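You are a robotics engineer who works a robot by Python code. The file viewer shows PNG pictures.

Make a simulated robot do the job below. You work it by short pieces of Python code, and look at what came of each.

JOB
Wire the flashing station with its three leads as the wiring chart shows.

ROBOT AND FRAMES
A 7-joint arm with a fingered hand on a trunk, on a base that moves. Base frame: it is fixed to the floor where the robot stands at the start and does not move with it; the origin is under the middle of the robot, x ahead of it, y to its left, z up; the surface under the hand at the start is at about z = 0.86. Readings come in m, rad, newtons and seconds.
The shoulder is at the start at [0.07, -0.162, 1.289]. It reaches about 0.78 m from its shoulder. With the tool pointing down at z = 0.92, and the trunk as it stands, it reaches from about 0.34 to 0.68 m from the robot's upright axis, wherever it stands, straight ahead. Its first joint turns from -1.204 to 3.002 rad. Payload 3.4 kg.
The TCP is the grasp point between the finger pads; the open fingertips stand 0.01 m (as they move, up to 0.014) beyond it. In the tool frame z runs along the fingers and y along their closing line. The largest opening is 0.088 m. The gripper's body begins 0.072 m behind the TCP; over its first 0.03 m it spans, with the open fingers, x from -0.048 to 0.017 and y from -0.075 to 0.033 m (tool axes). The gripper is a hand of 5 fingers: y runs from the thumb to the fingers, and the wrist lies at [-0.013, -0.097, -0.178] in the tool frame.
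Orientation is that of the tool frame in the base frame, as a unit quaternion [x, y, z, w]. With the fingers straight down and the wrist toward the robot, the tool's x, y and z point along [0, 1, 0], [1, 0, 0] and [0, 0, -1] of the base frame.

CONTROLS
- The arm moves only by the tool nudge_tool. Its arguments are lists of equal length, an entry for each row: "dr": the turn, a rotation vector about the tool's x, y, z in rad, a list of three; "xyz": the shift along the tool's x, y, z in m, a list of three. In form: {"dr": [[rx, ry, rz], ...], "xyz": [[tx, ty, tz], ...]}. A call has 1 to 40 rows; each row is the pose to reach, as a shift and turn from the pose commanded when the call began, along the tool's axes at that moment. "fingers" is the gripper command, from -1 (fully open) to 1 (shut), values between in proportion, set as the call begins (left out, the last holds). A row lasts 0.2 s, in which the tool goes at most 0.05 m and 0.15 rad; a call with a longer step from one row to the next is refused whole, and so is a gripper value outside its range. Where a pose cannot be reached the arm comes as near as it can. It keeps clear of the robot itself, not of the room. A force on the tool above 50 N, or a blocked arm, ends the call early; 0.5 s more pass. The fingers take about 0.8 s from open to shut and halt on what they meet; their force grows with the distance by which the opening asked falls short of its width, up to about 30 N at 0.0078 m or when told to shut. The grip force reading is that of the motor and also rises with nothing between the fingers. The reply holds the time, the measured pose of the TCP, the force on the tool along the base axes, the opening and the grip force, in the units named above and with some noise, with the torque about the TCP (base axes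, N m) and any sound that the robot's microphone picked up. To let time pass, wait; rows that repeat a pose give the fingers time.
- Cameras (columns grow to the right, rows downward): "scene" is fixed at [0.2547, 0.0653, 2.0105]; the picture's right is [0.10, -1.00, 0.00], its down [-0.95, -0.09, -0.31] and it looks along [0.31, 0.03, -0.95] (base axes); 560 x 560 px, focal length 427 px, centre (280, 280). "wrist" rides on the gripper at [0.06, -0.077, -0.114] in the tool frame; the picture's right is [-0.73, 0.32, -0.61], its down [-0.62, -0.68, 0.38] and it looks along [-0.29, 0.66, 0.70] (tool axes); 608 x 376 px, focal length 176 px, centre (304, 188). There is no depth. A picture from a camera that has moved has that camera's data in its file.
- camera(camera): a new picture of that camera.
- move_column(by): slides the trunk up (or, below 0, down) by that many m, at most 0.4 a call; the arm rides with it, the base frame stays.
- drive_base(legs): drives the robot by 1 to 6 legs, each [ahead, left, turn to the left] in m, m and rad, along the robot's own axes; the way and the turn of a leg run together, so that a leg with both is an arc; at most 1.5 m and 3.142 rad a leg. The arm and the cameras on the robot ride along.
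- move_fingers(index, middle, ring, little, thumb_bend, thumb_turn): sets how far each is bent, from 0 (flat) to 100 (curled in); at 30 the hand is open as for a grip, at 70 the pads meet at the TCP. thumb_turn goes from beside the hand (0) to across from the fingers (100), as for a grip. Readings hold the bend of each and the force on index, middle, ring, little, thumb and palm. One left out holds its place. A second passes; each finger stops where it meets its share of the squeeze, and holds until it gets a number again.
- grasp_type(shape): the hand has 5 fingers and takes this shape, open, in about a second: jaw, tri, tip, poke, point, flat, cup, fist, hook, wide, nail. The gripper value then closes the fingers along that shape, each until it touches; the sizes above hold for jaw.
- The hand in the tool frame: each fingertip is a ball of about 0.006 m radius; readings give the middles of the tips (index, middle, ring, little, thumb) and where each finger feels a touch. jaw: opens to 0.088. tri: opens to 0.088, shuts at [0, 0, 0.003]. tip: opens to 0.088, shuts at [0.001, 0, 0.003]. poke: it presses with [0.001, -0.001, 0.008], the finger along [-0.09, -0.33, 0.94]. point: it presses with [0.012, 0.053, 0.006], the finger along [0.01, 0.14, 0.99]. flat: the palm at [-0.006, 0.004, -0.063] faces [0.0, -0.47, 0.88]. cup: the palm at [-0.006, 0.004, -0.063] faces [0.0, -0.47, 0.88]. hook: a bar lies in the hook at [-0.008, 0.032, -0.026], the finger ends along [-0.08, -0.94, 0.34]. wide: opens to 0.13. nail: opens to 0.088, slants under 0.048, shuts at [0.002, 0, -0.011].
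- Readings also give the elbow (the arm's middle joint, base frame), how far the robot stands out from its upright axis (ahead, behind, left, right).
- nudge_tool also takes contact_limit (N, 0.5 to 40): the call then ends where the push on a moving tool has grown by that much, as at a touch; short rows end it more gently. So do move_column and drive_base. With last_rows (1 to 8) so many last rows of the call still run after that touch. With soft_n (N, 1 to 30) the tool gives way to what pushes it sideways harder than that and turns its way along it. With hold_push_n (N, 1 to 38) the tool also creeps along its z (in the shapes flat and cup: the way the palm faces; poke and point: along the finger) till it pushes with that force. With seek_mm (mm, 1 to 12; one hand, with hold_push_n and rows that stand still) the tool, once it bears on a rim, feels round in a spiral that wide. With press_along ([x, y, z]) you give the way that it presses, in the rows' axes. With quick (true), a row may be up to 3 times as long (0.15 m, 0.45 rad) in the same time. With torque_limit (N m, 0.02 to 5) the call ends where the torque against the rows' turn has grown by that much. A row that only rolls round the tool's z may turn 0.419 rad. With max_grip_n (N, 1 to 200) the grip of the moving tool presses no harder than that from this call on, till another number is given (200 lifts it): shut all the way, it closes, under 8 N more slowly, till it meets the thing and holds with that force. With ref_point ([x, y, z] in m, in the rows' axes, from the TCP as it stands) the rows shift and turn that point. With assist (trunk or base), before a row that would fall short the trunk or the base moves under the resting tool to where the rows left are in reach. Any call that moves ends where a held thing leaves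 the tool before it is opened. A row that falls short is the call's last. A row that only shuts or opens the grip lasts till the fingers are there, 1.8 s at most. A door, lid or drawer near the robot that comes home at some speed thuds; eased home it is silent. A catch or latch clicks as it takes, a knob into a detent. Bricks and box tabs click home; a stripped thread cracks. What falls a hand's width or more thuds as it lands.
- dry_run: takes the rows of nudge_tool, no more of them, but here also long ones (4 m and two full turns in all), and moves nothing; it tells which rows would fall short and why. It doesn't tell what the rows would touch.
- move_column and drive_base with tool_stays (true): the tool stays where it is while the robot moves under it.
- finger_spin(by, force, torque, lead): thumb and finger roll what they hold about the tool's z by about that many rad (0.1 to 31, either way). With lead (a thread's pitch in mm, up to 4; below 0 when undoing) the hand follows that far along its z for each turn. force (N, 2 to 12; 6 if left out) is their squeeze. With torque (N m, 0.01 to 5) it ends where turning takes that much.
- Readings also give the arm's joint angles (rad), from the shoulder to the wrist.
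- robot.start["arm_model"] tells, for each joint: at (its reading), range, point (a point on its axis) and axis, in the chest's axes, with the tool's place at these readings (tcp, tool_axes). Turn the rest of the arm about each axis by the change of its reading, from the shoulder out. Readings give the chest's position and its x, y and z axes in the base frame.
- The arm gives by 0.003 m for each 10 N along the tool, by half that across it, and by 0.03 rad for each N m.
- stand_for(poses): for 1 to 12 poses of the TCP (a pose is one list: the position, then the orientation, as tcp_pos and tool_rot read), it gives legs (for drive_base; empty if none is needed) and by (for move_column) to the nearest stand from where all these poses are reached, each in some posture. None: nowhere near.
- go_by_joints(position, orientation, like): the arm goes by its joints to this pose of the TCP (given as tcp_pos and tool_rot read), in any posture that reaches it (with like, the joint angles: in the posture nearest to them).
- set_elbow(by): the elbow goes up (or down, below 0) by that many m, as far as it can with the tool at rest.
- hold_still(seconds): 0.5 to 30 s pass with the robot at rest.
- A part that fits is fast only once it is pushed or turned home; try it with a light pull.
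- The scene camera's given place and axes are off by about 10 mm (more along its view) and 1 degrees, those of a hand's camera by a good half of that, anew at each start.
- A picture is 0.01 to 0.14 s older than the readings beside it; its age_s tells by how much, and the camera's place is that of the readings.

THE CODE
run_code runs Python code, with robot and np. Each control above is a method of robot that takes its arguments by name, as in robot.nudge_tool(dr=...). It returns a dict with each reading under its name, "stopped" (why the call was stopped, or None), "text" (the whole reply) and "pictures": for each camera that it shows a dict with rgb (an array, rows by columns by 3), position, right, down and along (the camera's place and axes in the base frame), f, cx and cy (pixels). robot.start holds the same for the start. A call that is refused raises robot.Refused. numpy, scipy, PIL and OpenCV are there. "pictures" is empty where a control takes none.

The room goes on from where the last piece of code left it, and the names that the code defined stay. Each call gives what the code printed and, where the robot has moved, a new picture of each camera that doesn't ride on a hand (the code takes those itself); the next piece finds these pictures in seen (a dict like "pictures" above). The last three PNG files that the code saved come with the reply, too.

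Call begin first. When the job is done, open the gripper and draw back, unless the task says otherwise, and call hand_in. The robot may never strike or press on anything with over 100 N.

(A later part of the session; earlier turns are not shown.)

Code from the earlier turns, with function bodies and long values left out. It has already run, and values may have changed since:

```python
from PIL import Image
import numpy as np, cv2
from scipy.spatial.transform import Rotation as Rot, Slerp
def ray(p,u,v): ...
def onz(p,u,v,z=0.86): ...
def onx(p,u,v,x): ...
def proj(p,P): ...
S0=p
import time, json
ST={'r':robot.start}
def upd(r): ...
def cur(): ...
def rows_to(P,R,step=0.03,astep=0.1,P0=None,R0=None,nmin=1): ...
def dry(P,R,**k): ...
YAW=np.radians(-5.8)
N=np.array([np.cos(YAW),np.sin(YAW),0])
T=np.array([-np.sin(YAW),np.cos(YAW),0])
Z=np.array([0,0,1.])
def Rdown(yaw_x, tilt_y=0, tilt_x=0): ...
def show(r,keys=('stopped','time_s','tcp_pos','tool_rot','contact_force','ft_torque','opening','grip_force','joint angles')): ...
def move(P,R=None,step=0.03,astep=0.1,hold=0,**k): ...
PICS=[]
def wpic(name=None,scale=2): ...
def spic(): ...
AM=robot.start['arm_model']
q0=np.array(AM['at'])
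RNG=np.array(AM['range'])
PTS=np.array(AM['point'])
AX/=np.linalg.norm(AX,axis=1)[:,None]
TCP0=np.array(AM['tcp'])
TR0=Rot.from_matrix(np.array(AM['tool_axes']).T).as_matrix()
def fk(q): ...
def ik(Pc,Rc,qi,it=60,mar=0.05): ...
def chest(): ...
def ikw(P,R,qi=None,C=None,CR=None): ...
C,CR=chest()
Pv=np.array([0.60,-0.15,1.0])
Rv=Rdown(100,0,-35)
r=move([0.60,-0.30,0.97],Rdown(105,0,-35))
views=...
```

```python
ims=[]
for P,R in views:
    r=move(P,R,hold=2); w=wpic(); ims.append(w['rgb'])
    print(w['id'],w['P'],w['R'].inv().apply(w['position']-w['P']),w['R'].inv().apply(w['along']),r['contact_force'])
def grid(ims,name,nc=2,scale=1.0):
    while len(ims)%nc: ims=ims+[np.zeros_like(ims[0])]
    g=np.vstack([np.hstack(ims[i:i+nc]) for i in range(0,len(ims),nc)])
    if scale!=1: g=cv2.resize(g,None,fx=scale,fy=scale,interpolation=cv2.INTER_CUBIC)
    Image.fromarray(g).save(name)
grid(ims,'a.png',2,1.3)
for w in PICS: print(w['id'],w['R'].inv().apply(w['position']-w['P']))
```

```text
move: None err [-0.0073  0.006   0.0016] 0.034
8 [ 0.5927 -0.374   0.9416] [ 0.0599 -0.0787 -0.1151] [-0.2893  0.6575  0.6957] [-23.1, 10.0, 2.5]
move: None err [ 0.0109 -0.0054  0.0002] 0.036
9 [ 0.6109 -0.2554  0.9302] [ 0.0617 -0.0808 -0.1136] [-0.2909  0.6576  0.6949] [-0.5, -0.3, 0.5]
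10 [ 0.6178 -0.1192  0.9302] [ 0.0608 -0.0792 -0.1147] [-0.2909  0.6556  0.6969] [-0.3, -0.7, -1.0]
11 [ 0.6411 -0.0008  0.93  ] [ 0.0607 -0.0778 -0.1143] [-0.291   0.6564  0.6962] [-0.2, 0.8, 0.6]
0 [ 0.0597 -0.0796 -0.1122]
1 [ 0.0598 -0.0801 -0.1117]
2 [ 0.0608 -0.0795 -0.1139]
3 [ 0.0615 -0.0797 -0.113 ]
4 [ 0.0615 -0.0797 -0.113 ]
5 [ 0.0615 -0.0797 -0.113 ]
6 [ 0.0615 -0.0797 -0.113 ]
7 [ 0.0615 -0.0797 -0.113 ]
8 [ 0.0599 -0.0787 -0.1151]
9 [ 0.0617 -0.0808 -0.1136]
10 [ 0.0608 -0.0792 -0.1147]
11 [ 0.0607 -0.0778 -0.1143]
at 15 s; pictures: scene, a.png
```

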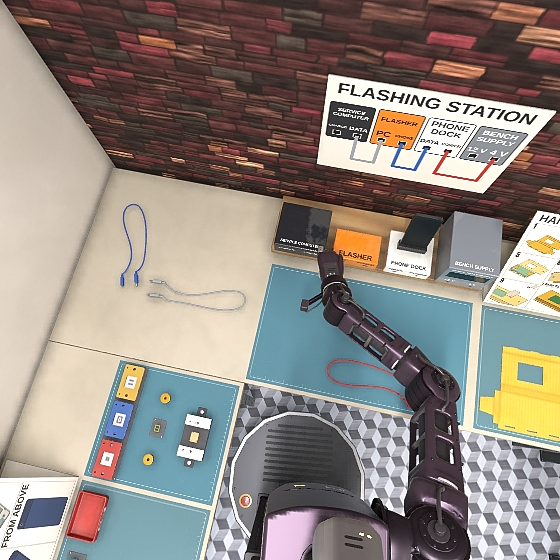

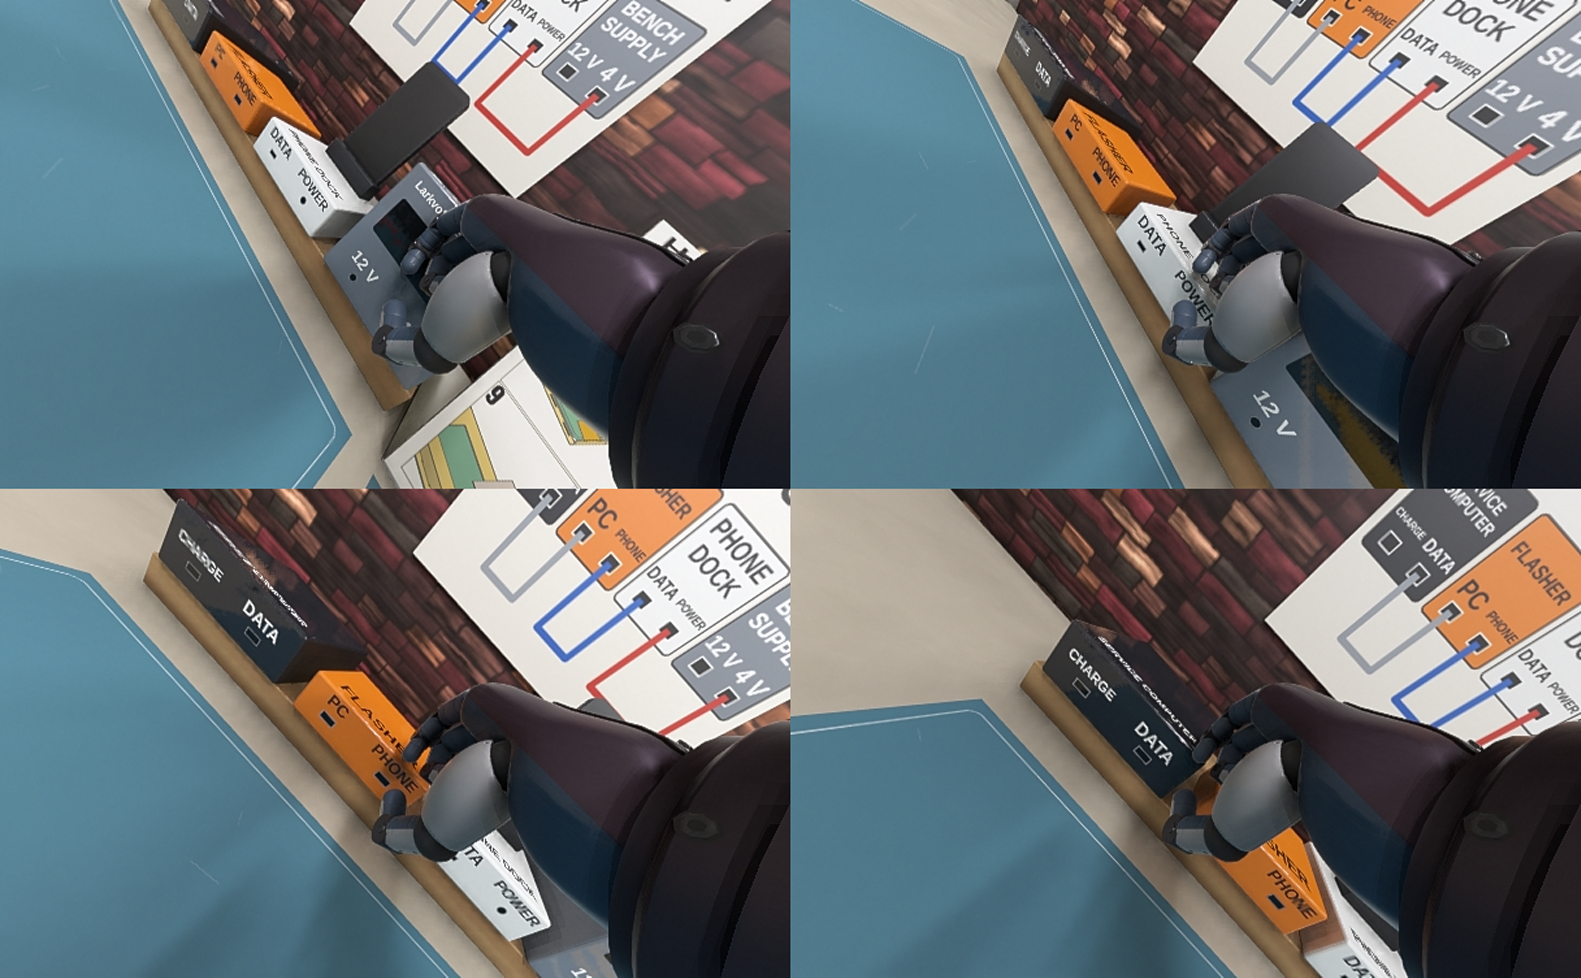

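```python
s=spic()
a=S0['rgb'][170:340,380:560]; b=s['rgb'][170:340,380:560]
d=np.clip(np.abs(a.astype(int)-b.astype(int))*3,0,255).astype(np.uint8)
grid([a,b,d],'a.png',3,3)
def tri(obs):
    A=np.zeros((3,3)); b=np.zeros(3)
    for p,u,v in obs:
        d=ray(p,u,v); M=np.eye(3)-np.outer(d,d); A+=M; b+=M@p['position']
    X=np.linalg.solve(A,b)
    return X,[np.round(proj(p,X)-(u,v),1) for p,u,v in obs]
def g(i,x,y): # from 1.3x grid
    k=i-8; return (PICS[i],x/1.3-608*(k%2),y/1.3-376*(k//2))
obs={'12V':[(PICS[2],730/2,719/2),(PICS[3],586/2,582/2),g(8,353,277),g(9,1256,422)],
'dPOW':[(PICS[2],637/2,627/2),(PICS[3],475/2,458/2),g(8,303,201),g(10,502,910)],
'dDATA':[(PICS[2],570/2,561/2),(PICS[3],402/2,376/2),g(8,273,155),g(9,1141,246)],
'fPHONE':[(PICS[2],479/2,470/2),(PICS[3],308/2,270/2),g(8,238,101),g(9,1097,179),g(10,381,779),g(11,1276,901)],
'fPC':[(PICS[2],407/2,400/2),(PICS[3],239/2,192/2),g(8,212,62),g(9,1069,135),g(10,328,718)],
'cDATA':[(PICS[2],311/2,304/2),(PICS[3],152/2,96/2),g(10,253,637),g(11,1142,755)],
'cCH':[(PICS[2],236/2,230/2),g(10,193,571),g(11,1081,688)]}
for k,o in obs.items():
    X,e=tri(o); print(k,X,X@N,X@T,e)
```

```text
12V [ 0.6154 -0.3473  0.9039] 0.6473241617871397 -0.2833437008449691 [array([ 2.2, -2.4]), array([0.6, 0.7]), array([-2.4,  1.8]), array([-2.4, -1.7])]
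dPOW [ 0.6249 -0.2629  0.9051] 0.6482944118871281 -0.19840271958724168 [array([ 1.8, -1.8]), array([0.3, 1. ]), array([-3.1,  0.6]), array([-0.4, -1.5])]
dDATA [ 0.6341 -0.2033  0.9054] 0.6513911577543927 -0.13818468697374717 [array([ 1.8, -2.2]), array([0.7, 0.7]), array([-2.2,  0.8]), array([-0.9, -0.5])]
fPHONE [ 0.644  -0.122   0.9061] 0.653046877986737 -0.0562779151515176 [array([ 1.8, -0.8]), array([0.3, 1.4]), array([-2.7,  0.7]), array([-1.3, -1. ]), array([ 1.1, -0.7]), array([ 0.2, -1.9])]
fPC [ 0.6518 -0.058   0.9078] 0.6543191052884227 0.008211536103827823 [array([ 2.3, -1.4]), array([0.1, 0.7]), array([-1.1,  1.4]), array([-1.3, -1.4]), array([ 0.2, -0.2])]
cDATA [0.6619 0.0278 0.9079] 0.6556636932797861 0.09456541476856484 [array([1.3, 0.1]), array([-1.6, -0.2]), array([-0.6,  0.1]), array([ 0.5, -0.8])]
cCH [0.6684 0.0939 0.9097] 0.6554908527155975 0.1609254567926702 [array([ 0.5, -0.2]), array([-1. ,  0.3]), array([ 0.5, -0.2])]
at 15 s; pictures: a.png
```

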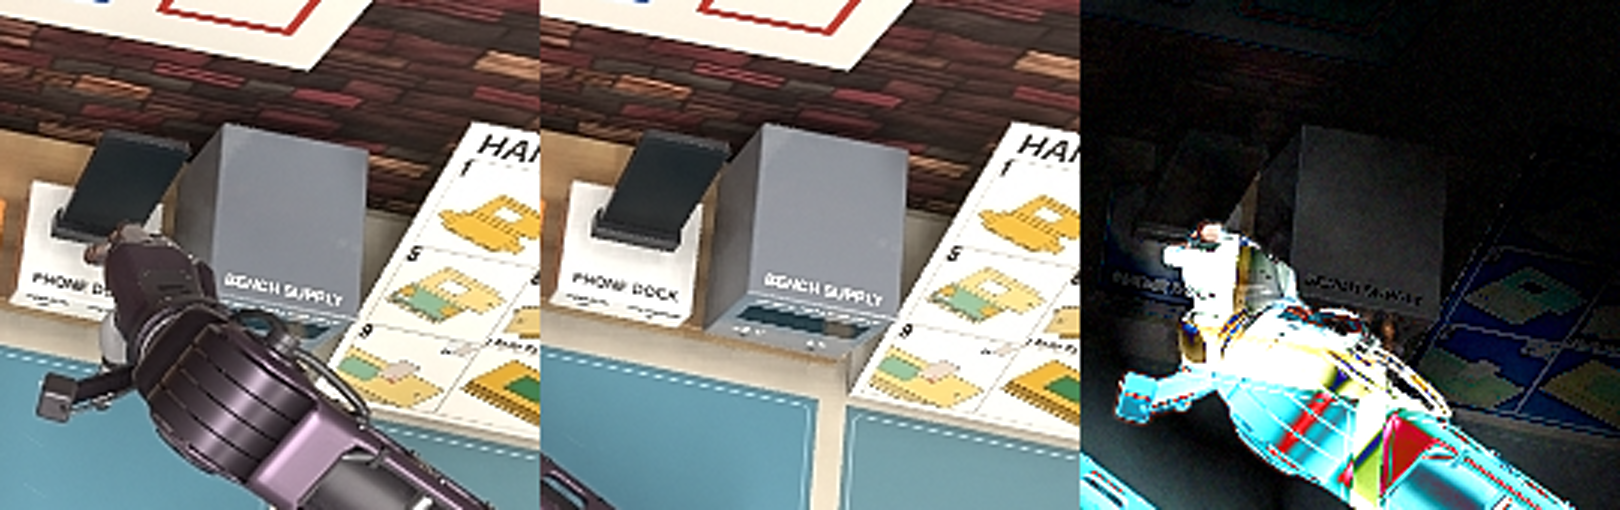

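```python
P,R=cur()
r=move(P-0.06*N+0.02*Z,R,hold=2); show(r)
L=[]
for i in range(6):
    r=upd(robot.hold_still(seconds=0.5)); w=wpic()
    C,CR=chest(); f=CR@fk(r['joint angles'])[0]+C
    print(r['tcp_pos'],w['P'],w['position'],w['along'],f,r['tool_rot'])
```

```text
{'stopped': None, 'time_s': 16.6, 'tcp_pos': [0.5816, 0.0056, 0.949], 'tool_rot': [0.626, 0.749, 0.166, 0.14], 'contact_force': [0.4, -0.4, 0.3], 'ft_torque': [0.04, 0.01, -0.03], 'opening': 0.0223, 'grip_force': 0.0, 'joint angles': [0.826, 0.415, -1.302, 1.63, -0.113, -1.019, 1.279]}
[0.5818, 0.0057, 0.949] [0.5818 0.0057 0.949 ] [0.4527 0.0437 1.0192] [ 0.9272 -0.1289 -0.3515] [0.5804 0.0074 0.9501] [0.626, 0.749, 0.166, 0.14]
[0.5818, 0.0058, 0.9491] [0.5818 0.0058 0.9491] [0.4528 0.0437 1.0192] [ 0.9273 -0.1288 -0.3514] [0.5804 0.0074 0.9501] [0.627, 0.748, 0.167, 0.14]
[0.5818, 0.0058, 0.949] [0.5818 0.0058 0.949 ] [0.4527 0.0437 1.0191] [ 0.9273 -0.1288 -0.3515] [0.5804 0.0074 0.9501] [0.627, 0.749, 0.166, 0.14]
[0.5818, 0.0057, 0.949] [0.5818 0.0057 0.949 ] [0.4528 0.0437 1.0192] [ 0.9273 -0.1288 -0.3514] [0.5804 0.0074 0.9501] [0.627, 0.748, 0.166, 0.141]
[0.5818, 0.0057, 0.949] [0.5818 0.0057 0.949 ] [0.4528 0.0437 1.0192] [ 0.9273 -0.1288 -0.3515] [0.5804 0.0074 0.9501] [0.627, 0.748, 0.166, 0.141]
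[0.5818, 0.0057, 0.949] [0.5818 0.0057 0.949 ] [0.4528 0.0437 1.0192] [ 0.9273 -0.1288 -0.3515] [0.5804 0.0074 0.9501] [0.626, 0.749, 0.166, 0.138]
at 20 s; pictures: scene
```

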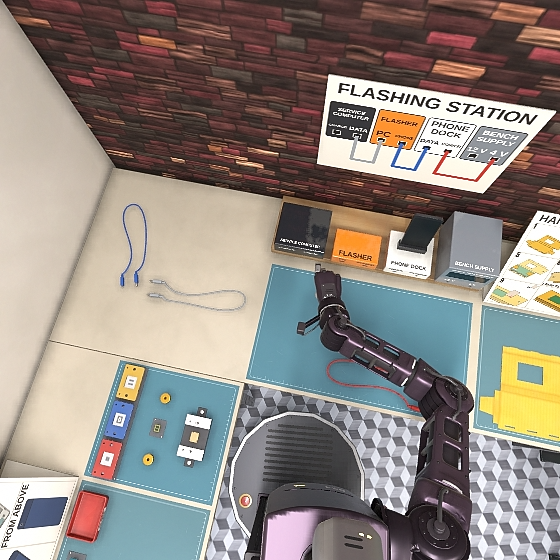

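```python
def BT(n,t,z): return n*N+t*T+z*Z
def NT(P): P=np.asarray(P); return np.array([P@N,P@T,P[2]])
YD=np.degrees(YAW)
vs=[(BT(0.55,-0.05,0.97),Rdown(140,-15,-10)),(BT(0.55,-0.10,0.97),Rdown(174,-30,0)),(BT(0.54,-0.22,0.97),Rdown(150,-35,-25)),(BT(0.53,-0.2,1.03),Rdown(90,-25,-35)),(BT(0.53,-0.15,1.0),Rdown(80,20,-30)),(BT(0.55,-0.15,0.97),Rdown(45,25,-15)),(BT(0.56,-0.2,0.95),Rdown(10,25,0))]
for P,R in vs:
    t=dry(P,R)
    if not t.startswith('every'): print('skip',t[:200]); continue
    r=move(P,R,hold=2); w=wpic(); print(w['id'],r['contact_force'],r['joint angles'])
grid([w['rgb'] for w in PICS[-6:]],'a.png',2,1.2)
```

```text
18 [0.3, 0.0, 0.4] [1.293, 0.85, -1.758, 1.803, 0.667, -0.504, 0.468]
19 [-0.1, 1.6, 0.3] [1.775, 0.768, -2.484, 1.717, 0.922, 0.023, -0.068]
20 [0.6, -0.5, -0.3] [1.417, 1.215, -2.159, 1.614, 0.728, 0.419, -0.105]
21 [0.4, 0.5, 0.2] [1.112, 1.148, -1.731, 2.194, 2.812, 1.22, -1.763]
22 [-0.1, -0.5, 0.0] [0.948, 1.103, -1.585, 2.115, 2.848, 1.065, -1.026]
skip would fall short: row 1, 2, 3, 4 (row 1: joint 5 at its end (1 is at the shoulder); short by 0.005 m and 0.087 rad; another posture of the arm reaches the last pose; with assist the robot looks for a 
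skip would fall short: row 1, 2, 3, 4, 5, 6, 7, 8 (row 1: joint 5 at its end (1 is at the shoulder); short by 0.004 m and 0.07 rad; another posture of the arm reaches the last pose; with assist the robot l
at 31 s; pictures: scene, a.png
```

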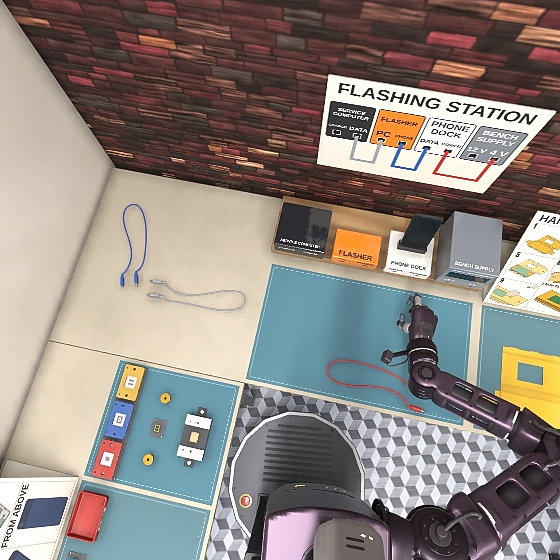

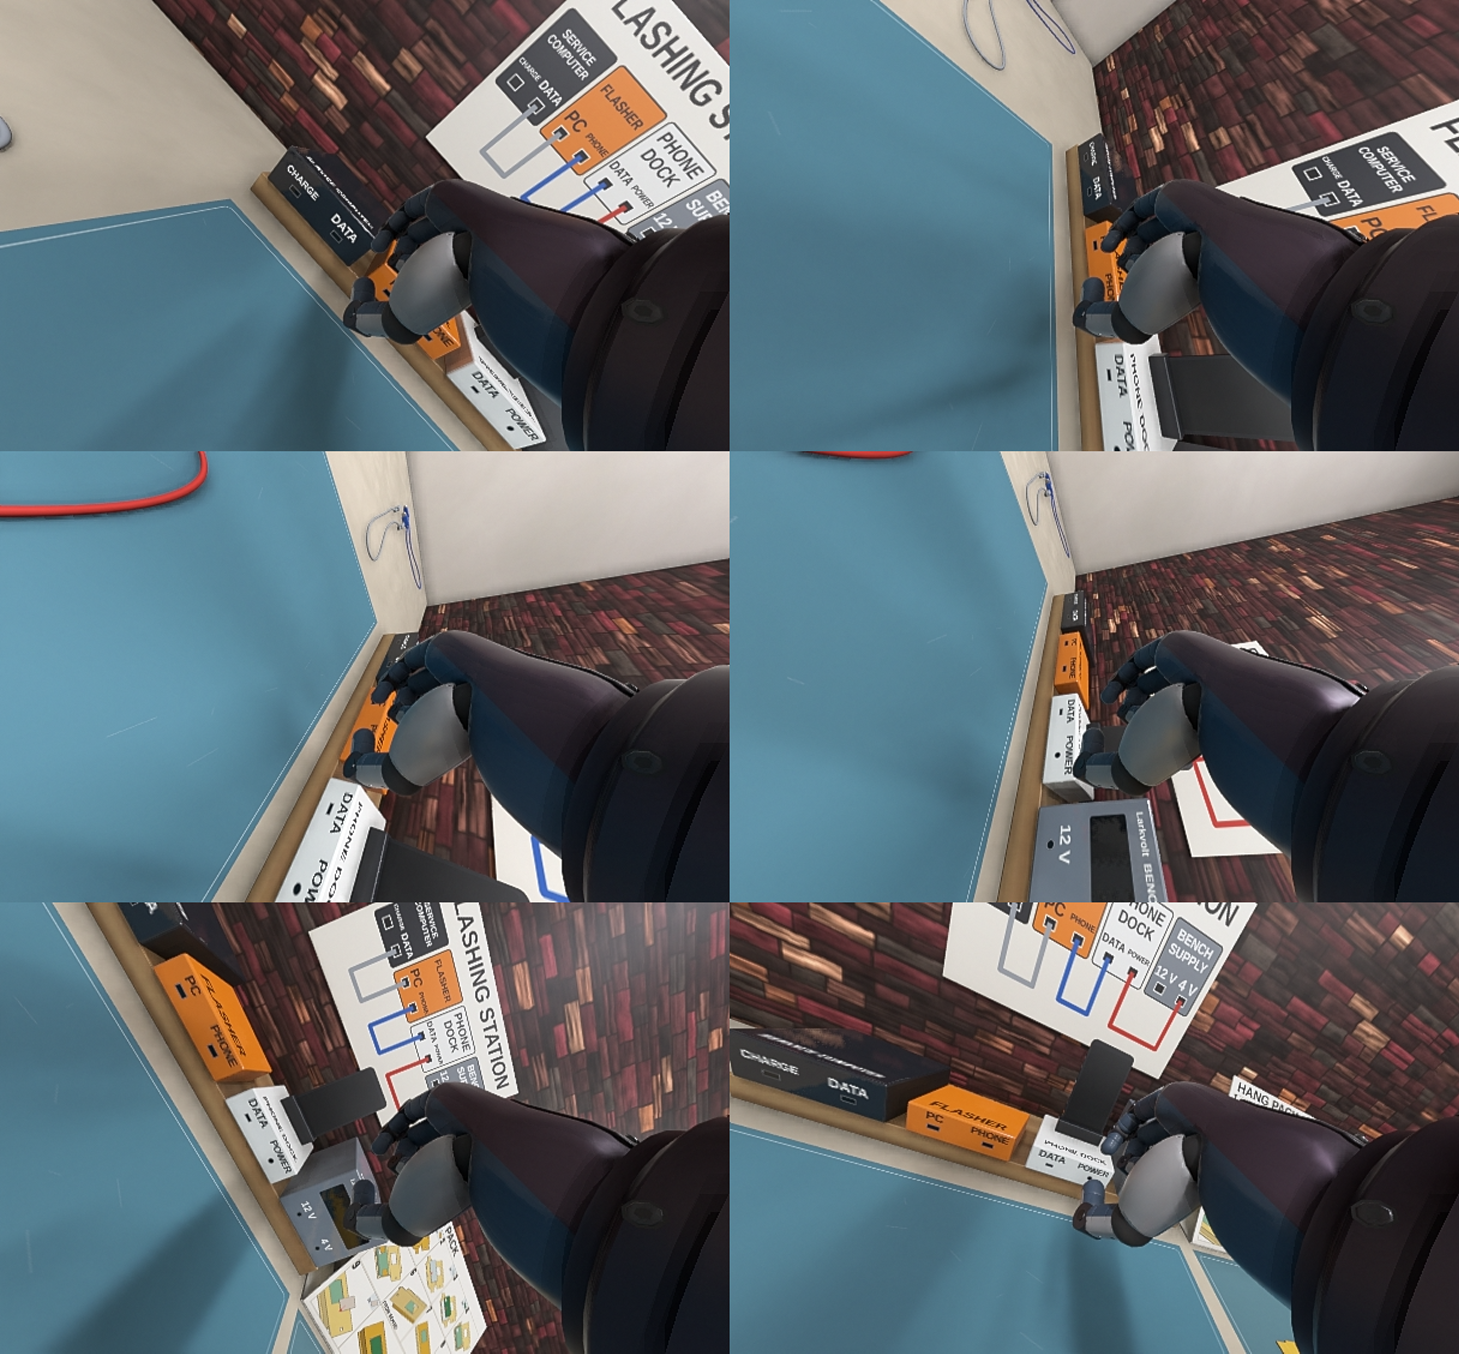

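```python
X,e=tri([(PICS[2],862/2,318/2),(PICS[3],812/2,195/2),g(8,568,72),g(9,1486,116),g(10,702,666)]); print(NT(X),e)
WALLN=NT(X)[0]
CAL=np.zeros(10) # dt(3) cam axes, drot(3), df, k1, dcx, dcy
def camRT(w,cal=None):
    cal=CAL if cal is None else cal
    M=np.c_[w['right'],w['down'],w['along']]; U,_,Vt=np.linalg.svd(M); M=U@Vt
    return w['position']+M@cal[:3], M@Rot.from_rotvec(cal[3:6]).as_matrix()
def wproj(w,X,cal=None):
    cal=CAL if cal is None else cal
    c,M=camRT(w,cal); d=(np.asarray(X)-c)@M
    x=d[...,:2]/np.maximum(d[...,2:3],1e-4); r2=np.minimum((x**2).sum(-1,keepdims=True),8)
    return x*(1+cal[7]*r2)*(w['f']+cal[6])+np.array([w['cx']-0.5+cal[8],w['cy']-0.5+cal[9]])
def wray(w,u,v):
    c,M=camRT(w); xd=(np.array([u,v])-np.array([w['cx']-0.5+CAL[8],w['cy']-0.5+CAL[9]]))/(w['f']+CAL[6]); x=xd.copy()
    for _ in range(10): x=xd/(1+CAL[7]*(x@x))
    d=M@np.r_[x,1]; return c,d/np.linalg.norm(d)
def ortho(w,O,ex,ey,W,H,res,interp=cv2.INTER_CUBIC):
    # image centre at O; ex to the right, ey downward
    xs=(np.arange(W)-(W-1)/2)*res; ys=(np.arange(H)-(H-1)/2)*res
    X=O+xs[None,:,None]*ex+ys[:,None,None]*ey
    uv=wproj(w,X).astype(np.float32)
    return cv2.remap(w['rgb'],uv[...,0],uv[...,1],interp),uv
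use=[0,2,3,8,9,10,11,17,18,19,20,21,22]
ims=[ortho(PICS[i],BT(0.652,-0.1,0.915),-T,-Z,1500,150,0.0004)[0] for i in use[1:]]
grid(ims,'a.png',1)
```

```text
[ 0.8394 -0.2245  1.1972] [array([ 0.8, -0.4]), array([0.7, 1.3]), array([-1.5,  0.3]), array([ 0.6, -1.3]), array([-0.9, -0. ])]
at 31 s; pictures: a.png
```

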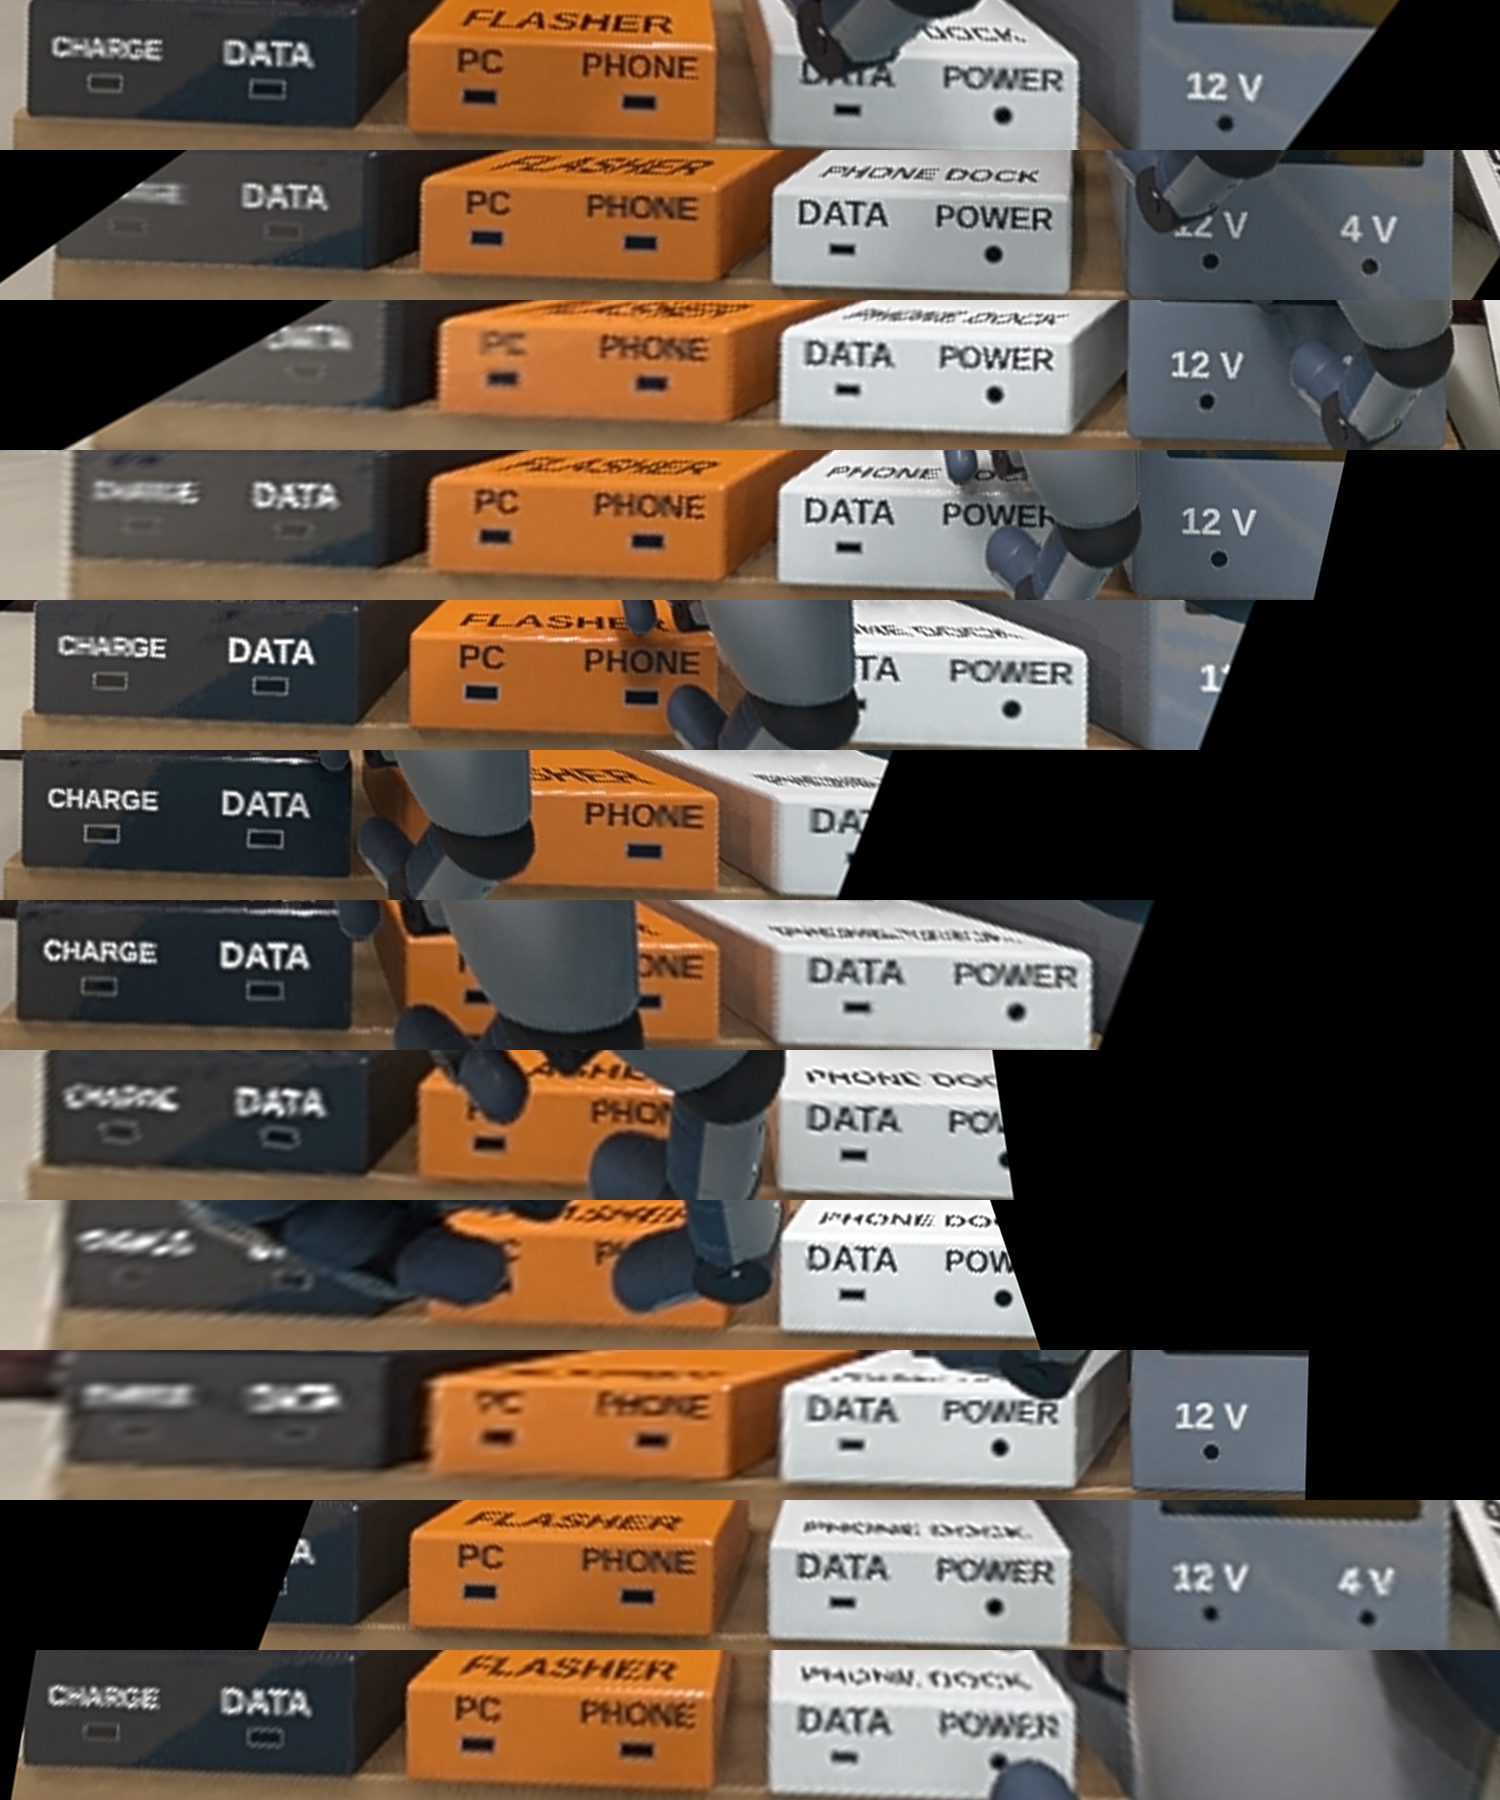

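```python
from scipy.optimize import least_squares
# hand mask (static part)
HM=np.zeros((376,608),np.uint8)
cv2.fillPoly(HM,[np.array([[300,215],[305,180],[335,155],[362,143],[400,148],[530,185],[608,168],[608,376],[462,376],[462,345],[420,315],[390,272],[350,294],[300,290],[260,308],[258,280],[280,250],[288,226]])],255)
names=['cCH','cDATA','fPC','fPHONE','dDATA','dPOW','12V','4V']
rowsobs={2:{'cCH':(105,83),'cDATA':(267,89),'fPC':(480,97),'fPHONE':(639,102),'dDATA':(848,110),'dPOW':(1003,116),'12V':(1225,123)},
3:{'fPC':(487,238),'fPHONE':(640,243),'dDATA':(843,249),'dPOW':(993,254),'12V':(1210,261),'4V':(1370,266)},
8:{'fPC':(503,379),'fPHONE':(652,383),'dDATA':(847,390),'dPOW':(995,395),'12V':(1206,401)},
9:{'fPC':(495,537),'fPHONE':(648,541),'dDATA':(849,547),'12V':(1219,559)},
10:{'cCH':(110,681),'cDATA':(270,686),'fPC':(482,692),'fPHONE':(642,697),'dPOW':(1012,709)},
11:{'cCH':(102,834),'cDATA':(265,839),'fPHONE':(644,851)},
17:{'cCH':(99,986),'cDATA':(265,991),'dDATA':(857,1007),'dPOW':(1016,1012)},
18:{'fPC':(490,1143),'dDATA':(854,1155)},
19:{'dDATA':(853,1294),'dPOW':(1003,1298)},
20:{'fPC':(498,1437),'fPHONE':(652,1440),'dDATA':(852,1444),'dPOW':(1000,1447),'12V':(1211,1451)},
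21:{'fPC':(480,1592),'fPHONE':(637,1597),'dDATA':(843,1602),'dPOW':(995,1607),'12V':(1211,1613),'4V':(1367,1618)},
22:{'cCH':(101,1732),'cDATA':(266,1737),'fPC':(478,1745),'fPHONE':(636,1750),'dDATA':(845,1757)}}
OBS=[]; X0={}
for k,i in enumerate(use[1:]):
    im_,uv=ortho(PICS[i],BT(0.652,-0.1,0.915),-T,-Z,1500,150,0.0004)
    gr=im_.astype(float).mean(2)
    for nme,(x,y) in rowsobs[i].items():
        y-=150*k
        if nme[0]!='c':
            sub=gr[y-13:y+14,x-24:x+25]; bg=np.median(np.r_[sub[0],sub[-1],sub[:,0],sub[:,-1]]); wgt=np.clip((bg-sub)/(bg-sub.min())-0.3,0,0.4)
            yy,xx=np.mgrid[-13:14,-24:25]; x=x+(wgt*xx).sum()/wgt.sum(); y=y+(wgt*yy).sum()/wgt.sum()
        Xp=BT(0.652,-0.1-(x-749.5)*0.0004,0.915-(y-74.5)*0.0004); X0.setdefault(nme,Xp)
        OBS.append((i,nme,wproj(PICS[i],Xp)))
# wall features
def wall_obs(wn,ids):
    res=0.0015; Wd,Hd=900,400; O=BT(wn,0.05,1.15)
    ors={}
    for i in ids:
        o,uv=ortho(PICS[i],O,-T,-Z,Wd,Hd,res)
        ok=(uv[...,0]>2)&(uv[...,0]<605)&(uv[...,1]>2)&(uv[...,1]<373)&(cv2.remap(HM,uv[...,0],uv[...,1],cv2.INTER_NEAREST)==0)
        ors[i]=(cv2.GaussianBlur(o.astype(np.float32).mean(2),(0,0),1.0),ok)
    out=[];X={}
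    h=16;s=14
    for y in range(35,Hd-35,28):
        for x in range(35,Wd-35,28):
            vis=[i for i in ids if ors[i][1][y-h-4:y+h+5,x-h-4:x+h+5].all()]
            if len(vis)<4: continue
            ref=max(vis,key=lambda i:np.abs(cv2.Laplacian(ors[i][0][y-h:y+h+1,x-h:x+h+1],-1)).mean()/(ors[i][0][y-h:y+h+1,x-h:x+h+1].mean()))
            tp=ors[ref][0][y-h:y+h+1,x-h:x+h+1]
            gx,gy=np.gradient(tp); ev=np.linalg.eigvalsh(np.array([[(gx*gx).mean(),(gx*gy).mean()],[(gx*gy).mean(),(gy*gy).mean()]]))
            if ev[0]<1.0 or ev[0]/ev[1]<0.15: continue
            o=[]
            for i in vis:
                m=cv2.matchTemplate(ors[i][0][y-h-s:y+h+s+1,x-h-s:x+h+s+1],tp,cv2.TM_CCOEFF_NORMED)
                a,b=np.unravel_index(m.argmax(),m.shape)
                if m.max()<0.88 or a in(0,2*s) or b in(0,2*s): continue
                da=0.5*(m[a-1,b]-m[a+1,b])/(m[a-1,b]-2*m[a,b]+m[a+1,b]); db=0.5*(m[a,b-1]-m[a,b+1])/(m[a,b-1]-2*m[a,b]+m[a,b+1])
                Xp=O-T*(x+b-s+db-(Wd-1)/2)*res-Z*(y+a-s+da-(Hd-1)/2)*res
                o.append((i,f'w{x}_{y}',wproj(PICS[i],Xp)))
            if len(o)>=4: out+=o; X[f'w{x}_{y}']=O-T*(x-(Wd-1)/2)*res-Z*(y-(Hd-1)/2)*res
    return out,X
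wo,wX=wall_obs(0.84,use); print(len(wo),len(wX))
def BA(obs,Xi,free=range(10),verbose=True):
    keys=list(Xi); ki={k:j for j,k in enumerate(keys)}; ids=sorted({o[0] for o in obs})
    by={i:(np.array([ki[o[1]] for o in obs if o[0]==i]),np.array([o[2] for o in obs if o[0]==i])) for i in ids}
    free=list(free); nf=len(free)
    def res(x):
        cal=np.zeros(10); cal[free]=x[:nf]; X=x[nf:].reshape(-1,3)
        return np.concatenate([(wproj(PICS[i],X[by[i][0]],cal)-by[i][1]).ravel() for i in ids])
    from scipy.sparse import lil_matrix
    m=2*len(obs); Sp=lil_matrix((m,nf+3*len(keys)),dtype=int); Sp[:,:nf]=1; r=0
    for i in ids:
        for j in by[i][0]: Sp[r:r+2,nf+3*j:nf+3*j+3]=1; r+=2
    x0=np.r_[CAL[free],np.array([Xi[k] for k in keys]).ravel()]
    s=least_squares(res,x0,jac_sparsity=Sp,loss='soft_l1',f_scale=0.3,x_scale='jac',max_nfev=60,tr_options=dict(atol=1e-10,btol=1e-10))
    cal=np.zeros(10); cal[free]=s.x[:nf]; X=s.x[nf:].reshape(-1,3); rr=res(s.x).reshape(-1,2)
    if verbose:
        print('cal',cal,'med',np.median(np.linalg.norm(rr,axis=1)))
        r=0
        for i in ids:
            n=len(by[i][0]); print(i,n,np.median(rr[r:r+n],0).round(2),end='; '); r+=n
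        print()
    return cal,{k:X[j] for j,k in enumerate(keys)}
t0=time.time()
for fr in (range(6),range(8),range(10)):
    cal,XX=BA(OBS+wo,{**X0,**wX},fr)
    for k in names: print(k,NT(XX[k]),end=' ')
    print(time.time()-t0)
```

```text
257 41
cal [-0.0021 -0.0004  0.0049  0.0052  0.0027 -0.0115  0.      0.      0.
  0.    ] med 0.3159658488613522
0 32 [-0.34 -0.19]; 2 39 [ 0.07 -0.05]; 3 32 [0.01 0.18]; 8 14 [-1.14  0.54]; 9 27 [-0.23  0.03]; 10 24 [0.11 0.11]; 11 25 [-0.03 -0.01]; 17 29 [0.11 0.32]; 18 12 [ 0.54 -0.38]; 19 3 [0.11 0.3 ]; 20 12 [-0.44  0.15]; 21 31 [ 0.26 -0.19]; 22 31 [ 0.11 -0.19]; 
cCH [0.6599 0.1626 0.9058] cDATA [0.6588 0.0954 0.9053] fPC [0.6575 0.0088 0.905 ] fPHONE [ 0.6561 -0.0551  0.9048] dDATA [ 0.654  -0.137   0.9047] dPOW [ 0.6525 -0.1972  0.9044] 12V [ 0.6493 -0.2805  0.9053] 4V [ 0.6541 -0.344   0.901 ] 0.49177122116088867
cal [-0.0023 -0.001   0.0067  0.0036  0.0029 -0.0117 -1.2508 -0.0002  0.
  0.    ] med 0.3147985260597692
0 32 [-0.32 -0.16]; 2 39 [ 0.05 -0.05]; 3 32 [-0.    0.19]; 8 14 [-1.15  0.55]; 9 27 [-0.24  0.04]; 10 24 [0.09 0.06]; 11 25 [-0.04 -0.06]; 17 29 [0.01 0.3 ]; 18 12 [ 0.35 -0.33]; 19 3 [0.01 0.23]; 20 12 [-0.52  0.09]; 21 31 [ 0.32 -0.21]; 22 31 [ 0.11 -0.18]; 
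cCH [0.6606 0.163  0.9056] cDATA [0.6594 0.0957 0.9052] fPC [0.6578 0.009  0.905 ] fPHONE [ 0.6565 -0.0547  0.9047] dDATA [ 0.654  -0.1368  0.9048] dPOW [ 0.6526 -0.197   0.9045] 12V [ 0.6494 -0.2801  0.9053] 4V [ 0.6557 -0.3447  0.9002] 0.8834958076477051
cal [-0.0018 -0.0007  0.0067  0.0023  0.0026 -0.0117 -1.2508 -0.0003  0.2118
  0.4175] med 0.31771197843971755
0 32 [-0.29 -0.17]; 2 39 [ 0.06 -0.01]; 3 32 [0.03 0.17]; 8 14 [-1.15  0.52]; 9 27 [-0.2   0.02]; 10 24 [0.07 0.04]; 11 25 [-0.06 -0.07]; 17 29 [0.03 0.36]; 18 12 [ 0.45 -0.25]; 19 3 [-0.02  0.11]; 20 12 [-0.4   0.19]; 21 31 [ 0.34 -0.18]; 22 31 [ 0.12 -0.14]; 
cCH [0.6607 0.1629 0.9055] cDATA [0.6594 0.0955 0.9053] fPC [0.6579 0.0089 0.905 ] fPHONE [ 0.6564 -0.0549  0.9048] dDATA [ 0.6539 -0.137   0.9049] dPOW [ 0.6525 -0.1972  0.9047] 12V [ 0.6492 -0.2804  0.9054] 4V [ 0.6568 -0.3458  0.8994] 1.6800920963287354
at 31 s; pictures: none, as the robot has not moved
```

```python
obs=[o for o in OBS+wo if o[0]!=8]
calA,XA=BA(obs,{**X0,**wX},range(6))
for k in names: print(k,NT(XA[k]),end=' ')
print()
for w in PICS: w['pos0']=w['position'].copy()
def camM(w):
    M=np.c_[w['right'],w['down'],w['along']]; U,_,Vt=np.linalg.svd(M); return U@Vt
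MC=Rot.from_matrix([w['R'].as_matrix().T@camM(w) for w in PICS]).mean().as_matrix()
print(MC.T)
for i in use+[12]:
    w=PICS[i]; Rt=camM(w)@MC.T; print(i,Rt.T@(w['pos0']-w['P']),(w['R'].inv()*Rot.from_matrix(Rt)).as_rotvec())
OFF=np.array([0.06,-0.077,-0.114])
for w in PICS: w['position']=w['P']+camM(w)@MC.T@OFF
calB,XB=BA(obs,{**X0,**wX},range(6))
for k in names: print(k,NT(XB[k]),end=' ')
for w in PICS: w['position']=w['pos0']
```

```text
cal [-0.002  -0.0004  0.0049  0.0052  0.0028 -0.0108  0.      0.      0.
  0.    ] med 0.28848739362522197
0 32 [-0.35 -0.17]; 2 39 [ 0.07 -0.02]; 3 32 [0.01 0.22]; 9 27 [-0.29  0.03]; 10 24 [0.04 0.13]; 11 25 [-0.03 -0.05]; 17 29 [0.12 0.26]; 18 12 [ 0.54 -0.41]; 19 3 [0.16 0.3 ]; 20 12 [-0.44  0.15]; 21 31 [ 0.22 -0.12]; 22 31 [ 0.07 -0.15]; 
cCH [0.6599 0.1625 0.906 ] cDATA [0.6588 0.0953 0.9054] fPC [0.6575 0.0088 0.905 ] fPHONE [ 0.6561 -0.0552  0.9047] dDATA [ 0.654  -0.1371  0.9045] dPOW [ 0.6525 -0.1974  0.9042] 12V [ 0.6486 -0.2803  0.9057] 4V [ 0.6541 -0.344   0.901 ] 
[[-0.7253  0.3229 -0.6081]
 [-0.6243 -0.6809  0.383 ]
 [-0.2904  0.6574  0.6954]]
0 [ 0.0597 -0.0793 -0.1124] [-0.0031  0.0009  0.0011]
2 [ 0.0606 -0.0795 -0.114 ] [-0.0019 -0.0001  0.0031]
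3 [ 0.0612 -0.0797 -0.1132] [-0.0001 -0.003  -0.0005]
8 [ 0.0601 -0.0787 -0.115 ] [-0.0006  0.0026  0.0011]
9 [ 0.0616 -0.0808 -0.1137] [-0.0004 -0.0007  0.    ]
10 [ 0.0608 -0.0795 -0.1145] [0.0022 0.0002 0.001 ]
11 [ 0.0606 -0.078  -0.1142] [0.0007 0.001  0.0019]
17 [ 0.0601 -0.0792 -0.1146] [-0.0017 -0.0025 -0.0002]
18 [ 0.0614 -0.0787 -0.1128] [0.0008 0.0033 0.0009]
19 [ 0.0622 -0.0768 -0.115 ] [-0.0008 -0.0018 -0.0003]
20 [ 0.0622 -0.0771 -0.1141] [-0.0011  0.0007  0.0013]
21 [ 0.0609 -0.0798 -0.1129] [0.0004 0.0012 0.0004]
22 [ 0.0589 -0.0815 -0.1151] [-0.0001 -0.0002 -0.0018]
12 [ 0.0601 -0.0793 -0.1146] [0.0009 0.0004 0.0005]
cal [-0.0015 -0.0006  0.0041  0.0038  0.0006 -0.0162  0.      0.      0.
  0.    ] med 0.28384825723978313
0 32 [-0.06 -0.05]; 2 39 [ 0.07 -0.08]; 3 32 [-0.26  0.25]; 9 27 [-0.41  0.16]; 10 24 [ 0.2  -0.03]; 11 25 [-0.15 -0.17]; 17 29 [0.29 0.43]; 18 12 [0.2  0.04]; 19 3 [ 0.03 -0.12]; 20 12 [-0.48 -0.1 ]; 21 31 [ 0.11 -0.11]; 22 31 [ 0.12 -0.17]; 
cCH [0.6617 0.1628 0.9057] cDATA [0.6601 0.095  0.9058] fPC [0.6592 0.0087 0.9057] fPHONE [ 0.6572 -0.0557  0.9062] dDATA [ 0.6565 -0.1374  0.906 ] dPOW [ 0.655  -0.1982  0.9057] 12V [ 0.6525 -0.2817  0.907 ] 4V [ 0.6585 -0.3475  0.9019]
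at 31 s; pictures: none, as the robot has not moved
```

```python
CAL=calA.copy()
YAW=np.radians(-6.95); YD=np.degrees(YAW)
N=np.array([np.cos(YAW),np.sin(YAW),0]); T=np.array([-np.sin(YAW),np.cos(YAW),0])
for k in names: print(k,NT(XA[k]))
wp=np.array([NT(v) for k,v in XA.items() if k[0]=='w']); print(np.linalg.lstsq(np.c_[np.ones(len(wp)),wp[:,1],wp[:,2]-1.15],wp[:,0],rcond=None)[0])
r=move([0.48,-0.22,1.10],Rdown(90,0,-25)); show(r)
Pg=np.array([0.42,-0.28,1.08]); Rg=Rdown(75,0,-10)
q,e,pts=ikw(Pg,Rg,qi=[1.05,0.9,-1.6,1.86,-0.3,-0.8,1.7]); print(q,e,pts)
r=upd(robot.go_by_joints(position=list(map(float,Pg)),orientation=list(map(float,Rg.as_quat())),like=list(map(float,q)))); show(r)
w=wpic('a.png')
```

```text
cCH [0.6565 0.1757 0.906 ]
cDATA [0.6568 0.1085 0.9054]
fPC [0.6572 0.022  0.905 ]
fPHONE [ 0.6571 -0.042   0.9047]
dDATA [ 0.6566 -0.1239  0.9045]
dPOW [ 0.6564 -0.1843  0.9042]
12V [ 0.6541 -0.2672  0.9057]
4V [ 0.6608 -0.3308  0.901 ]
[ 0.8472  0.0056 -0.0129]
move: None err [ 0.0273  0.0142 -0.087 ] 0.354
{'stopped': None, 'time_s': 32.1, 'tcp_pos': [0.5073, -0.2058, 1.013], 'tool_rot': [0.75, 0.594, 0.276, 0.095], 'contact_force': [-0.2, 0.4, -0.2], 'ft_torque': [-0.01, -0.02, 0.02], 'opening': 0.0223, 'grip_force': 0.0, 'joint angles': [1.648, 0.993, -2.409, 2.171, 2.866, 1.162, -0.682]}
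[ 1.3664  1.443  -1.5679  2.4603  0.5798 -1.2929  1.4532] 3.2674315789865336e-06 [[ 0.0702 -0.0972  1.2842]
 [ 0.0702 -0.1637  1.2841]
 [ 0.0817 -0.2557  1.2818]
 [ 0.1364 -0.4665  1.2704]
 [ 0.2032 -0.4105  1.2569]
 [ 0.2947 -0.2595  1.2383]
 [ 0.3336 -0.2699  1.2008]]
{'stopped': None, 'time_s': 35.2, 'tcp_pos': [0.4191, -0.2806, 1.0806], 'tool_rot': [0.791, 0.606, 0.054, 0.071], 'contact_force': [0.5, -0.6, 0.1], 'ft_torque': [0.0, 0.0, 0.01], 'opening': 0.0223, 'grip_force': 0.1, 'joint angles': [1.471, 1.443, -1.672, 2.463, 0.581, -1.288, 1.463]}
at 35 s; pictures: scene, a.png
```

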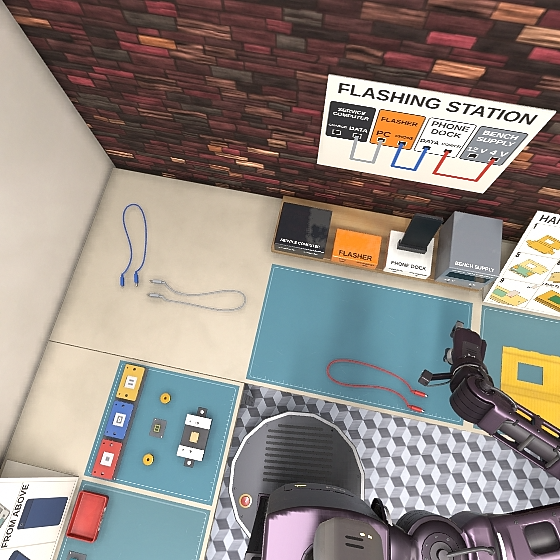

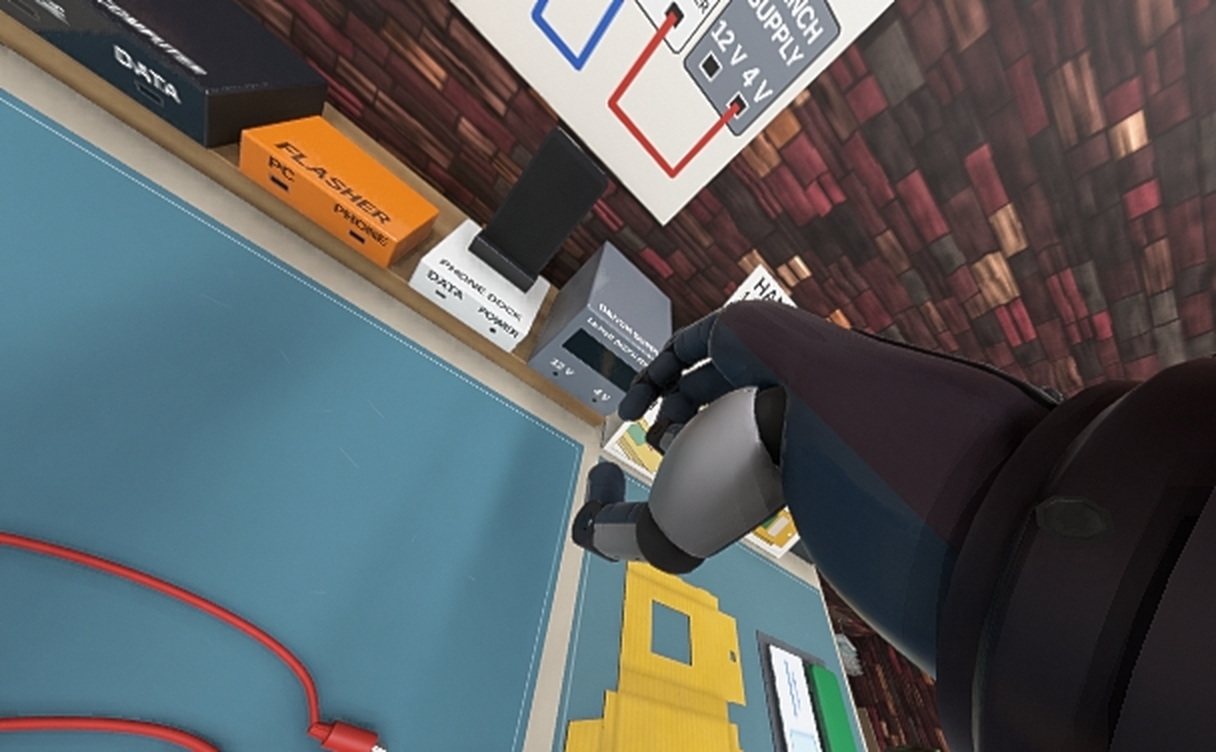

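```python
def wtri(obs):
    A=np.zeros((3,3)); b=np.zeros(3)
    for p,u,v in obs:
        c,d=wray(p,u,v); M=np.eye(3)-np.outer(d,d); A+=M; b+=M@c
    X=np.linalg.solve(A,b)
    return X,[np.round(wproj(p,X)-(u,v),1) for p,u,v in obs]
def won(w,u,v,nrm=Z,d0=0.86):
    c,d=wray(w,u,v); return c+d*(d0-c@nrm)/(d@nrm)
def h(i,x,y): return (PICS[i],x/2-0.5,y/2-0.5)
def g13(i,x,y): p_,u,v=g(i,x,y); return (p_,u-0.5,v-0.5)
mTL,e=wtri([h(0,250,263),h(2,93,233),g13(9,963,57),g13(10,91,572),g13(11,981,699)]); print(NT(mTL),e)
mTR,e=wtri([h(0,600,578),h(23,583,446),g13(8,351,434)]); print(NT(mTR),e)
cBL,e=wtri([h(0,504,137),h(2,536,193),h(3,467,83),g13(10,413,552),g13(11,1264,620)]); print(NT(cBL),e)
cTR,e=wtri([h(0,1038,268),h(2,1069,256),h(3,1054,103)]); print(NT(cTR),e)
cBR,e=wtri([h(23,666,224),g13(8,516,196)]); print(NT(cBR),e)
sp=[(mTL,(272.5,264)),(mTR,(473,303.5)),(cBL,(317,163.5)),(cTR,(556,111)),(cBR,(483.3,193.3))]
def sproj(X,cal=None):
    cal=SCAL if cal is None else cal
    M=camM(S0); c=S0['position']+cal[:3]; M=M@Rot.from_rotvec(cal[3:]).as_matrix(); d=(np.asarray(X)-c)@M
    return d[...,:2]/d[...,2:3]*S0['f']+279.5
s_=least_squares(lambda c:np.r_[np.concatenate([sproj(X,c)-np.array(uv)+0.5 for X,uv in sp]),c[:3]/0.02,c[3:]/0.04],np.zeros(6)); SCAL=s_.x; print(SCAL,s_.fun)
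def son(u,v,z=0.86):
    M=camM(S0)@Rot.from_rotvec(SCAL[3:]).as_matrix(); c=S0['position']+SCAL[:3]; d=M@np.r_[(u-279.5)/S0['f'],(v-279.5)/S0['f'],1]
    return c+d*(z-c[2])/d[2]
def sortho(s,n,t,W,H,res,z=0.862):
    xs=(np.arange(W)-(W-1)/2)*res; ys=(np.arange(H)-(H-1)/2)*res
    X=BT(n,t,z)-xs[None,:,None]*T-ys[:,None,None]*N; uv=sproj(X).astype(np.float32)
    return cv2.remap(s['rgb'],uv[...,0],uv[...,1],cv2.INTER_CUBIC)
def gridlines(im,n,t,res,step=0.1):
    im=im.copy(); H,W=im.shape[:2]
    for k in np.arange(-1,1.2,step):
        x=int(round((t-k)/res+(W-1)/2)); y=int(round((n-k)/res+(H-1)/2))
        if 0<=x<W: cv2.line(im,(x,0),(x,14),(255,255,0),1); cv2.putText(im,f'{k:.2f}',(x+2,24),0,0.45,(255,255,0),1)
        if 0<=y<H: cv2.line(im,(0,y),(14,y),(255,255,0),1); cv2.putText(im,f'{k:.2f}',(16,y+4),0,0.45,(255,255,0),1)
    return im
def stop(name='s.png',n=0.45,t=0.1,W=1300,H=900,res=0.001):
    s=spic(); Image.fromarray(gridlines(sortho(s,n,t,W,H,res),n,t,res)).save(name); return s
s=stop()
```

```text
[0.6276 0.2116 0.8601] [array([-0.7, -0.1]), array([0.3, 0.5]), array([ 0.8, -0.4]), array([-0.3,  0.9]), array([ 0.2, -0.1])]
[ 0.6241 -0.3538  0.8563] [array([1.9, 0.3]), array([-0.8, -0.3]), array([-4.2,  0.1])]
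[0.8484 0.1373 1.0593] [array([-0.2,  0.1]), array([-0.2, -0.1]), array([0.3, 0.2]), array([-0.1,  0.5]), array([ 0.3, -0.6])]
[ 0.8423 -0.2833  1.3558] [array([-1.4,  0.3]), array([ 0.5, -1.5]), array([0.7, 1.2])]
[ 0.8404 -0.2833  1.0625] [array([-0.4, -0. ]), array([0.6, 0. ])]
[-0.0193  0.0016 -0.0063 -0.0038 -0.0057  0.0214] [ 0.1485  0.3632 -0.3103 -0.2241 -0.4872 -0.3816 -0.1659  0.3227  0.8265
 -0.0597 -0.9642  0.0809 -0.313  -0.0951 -0.1415  0.5352]
at 35 s; pictures: s.png
```

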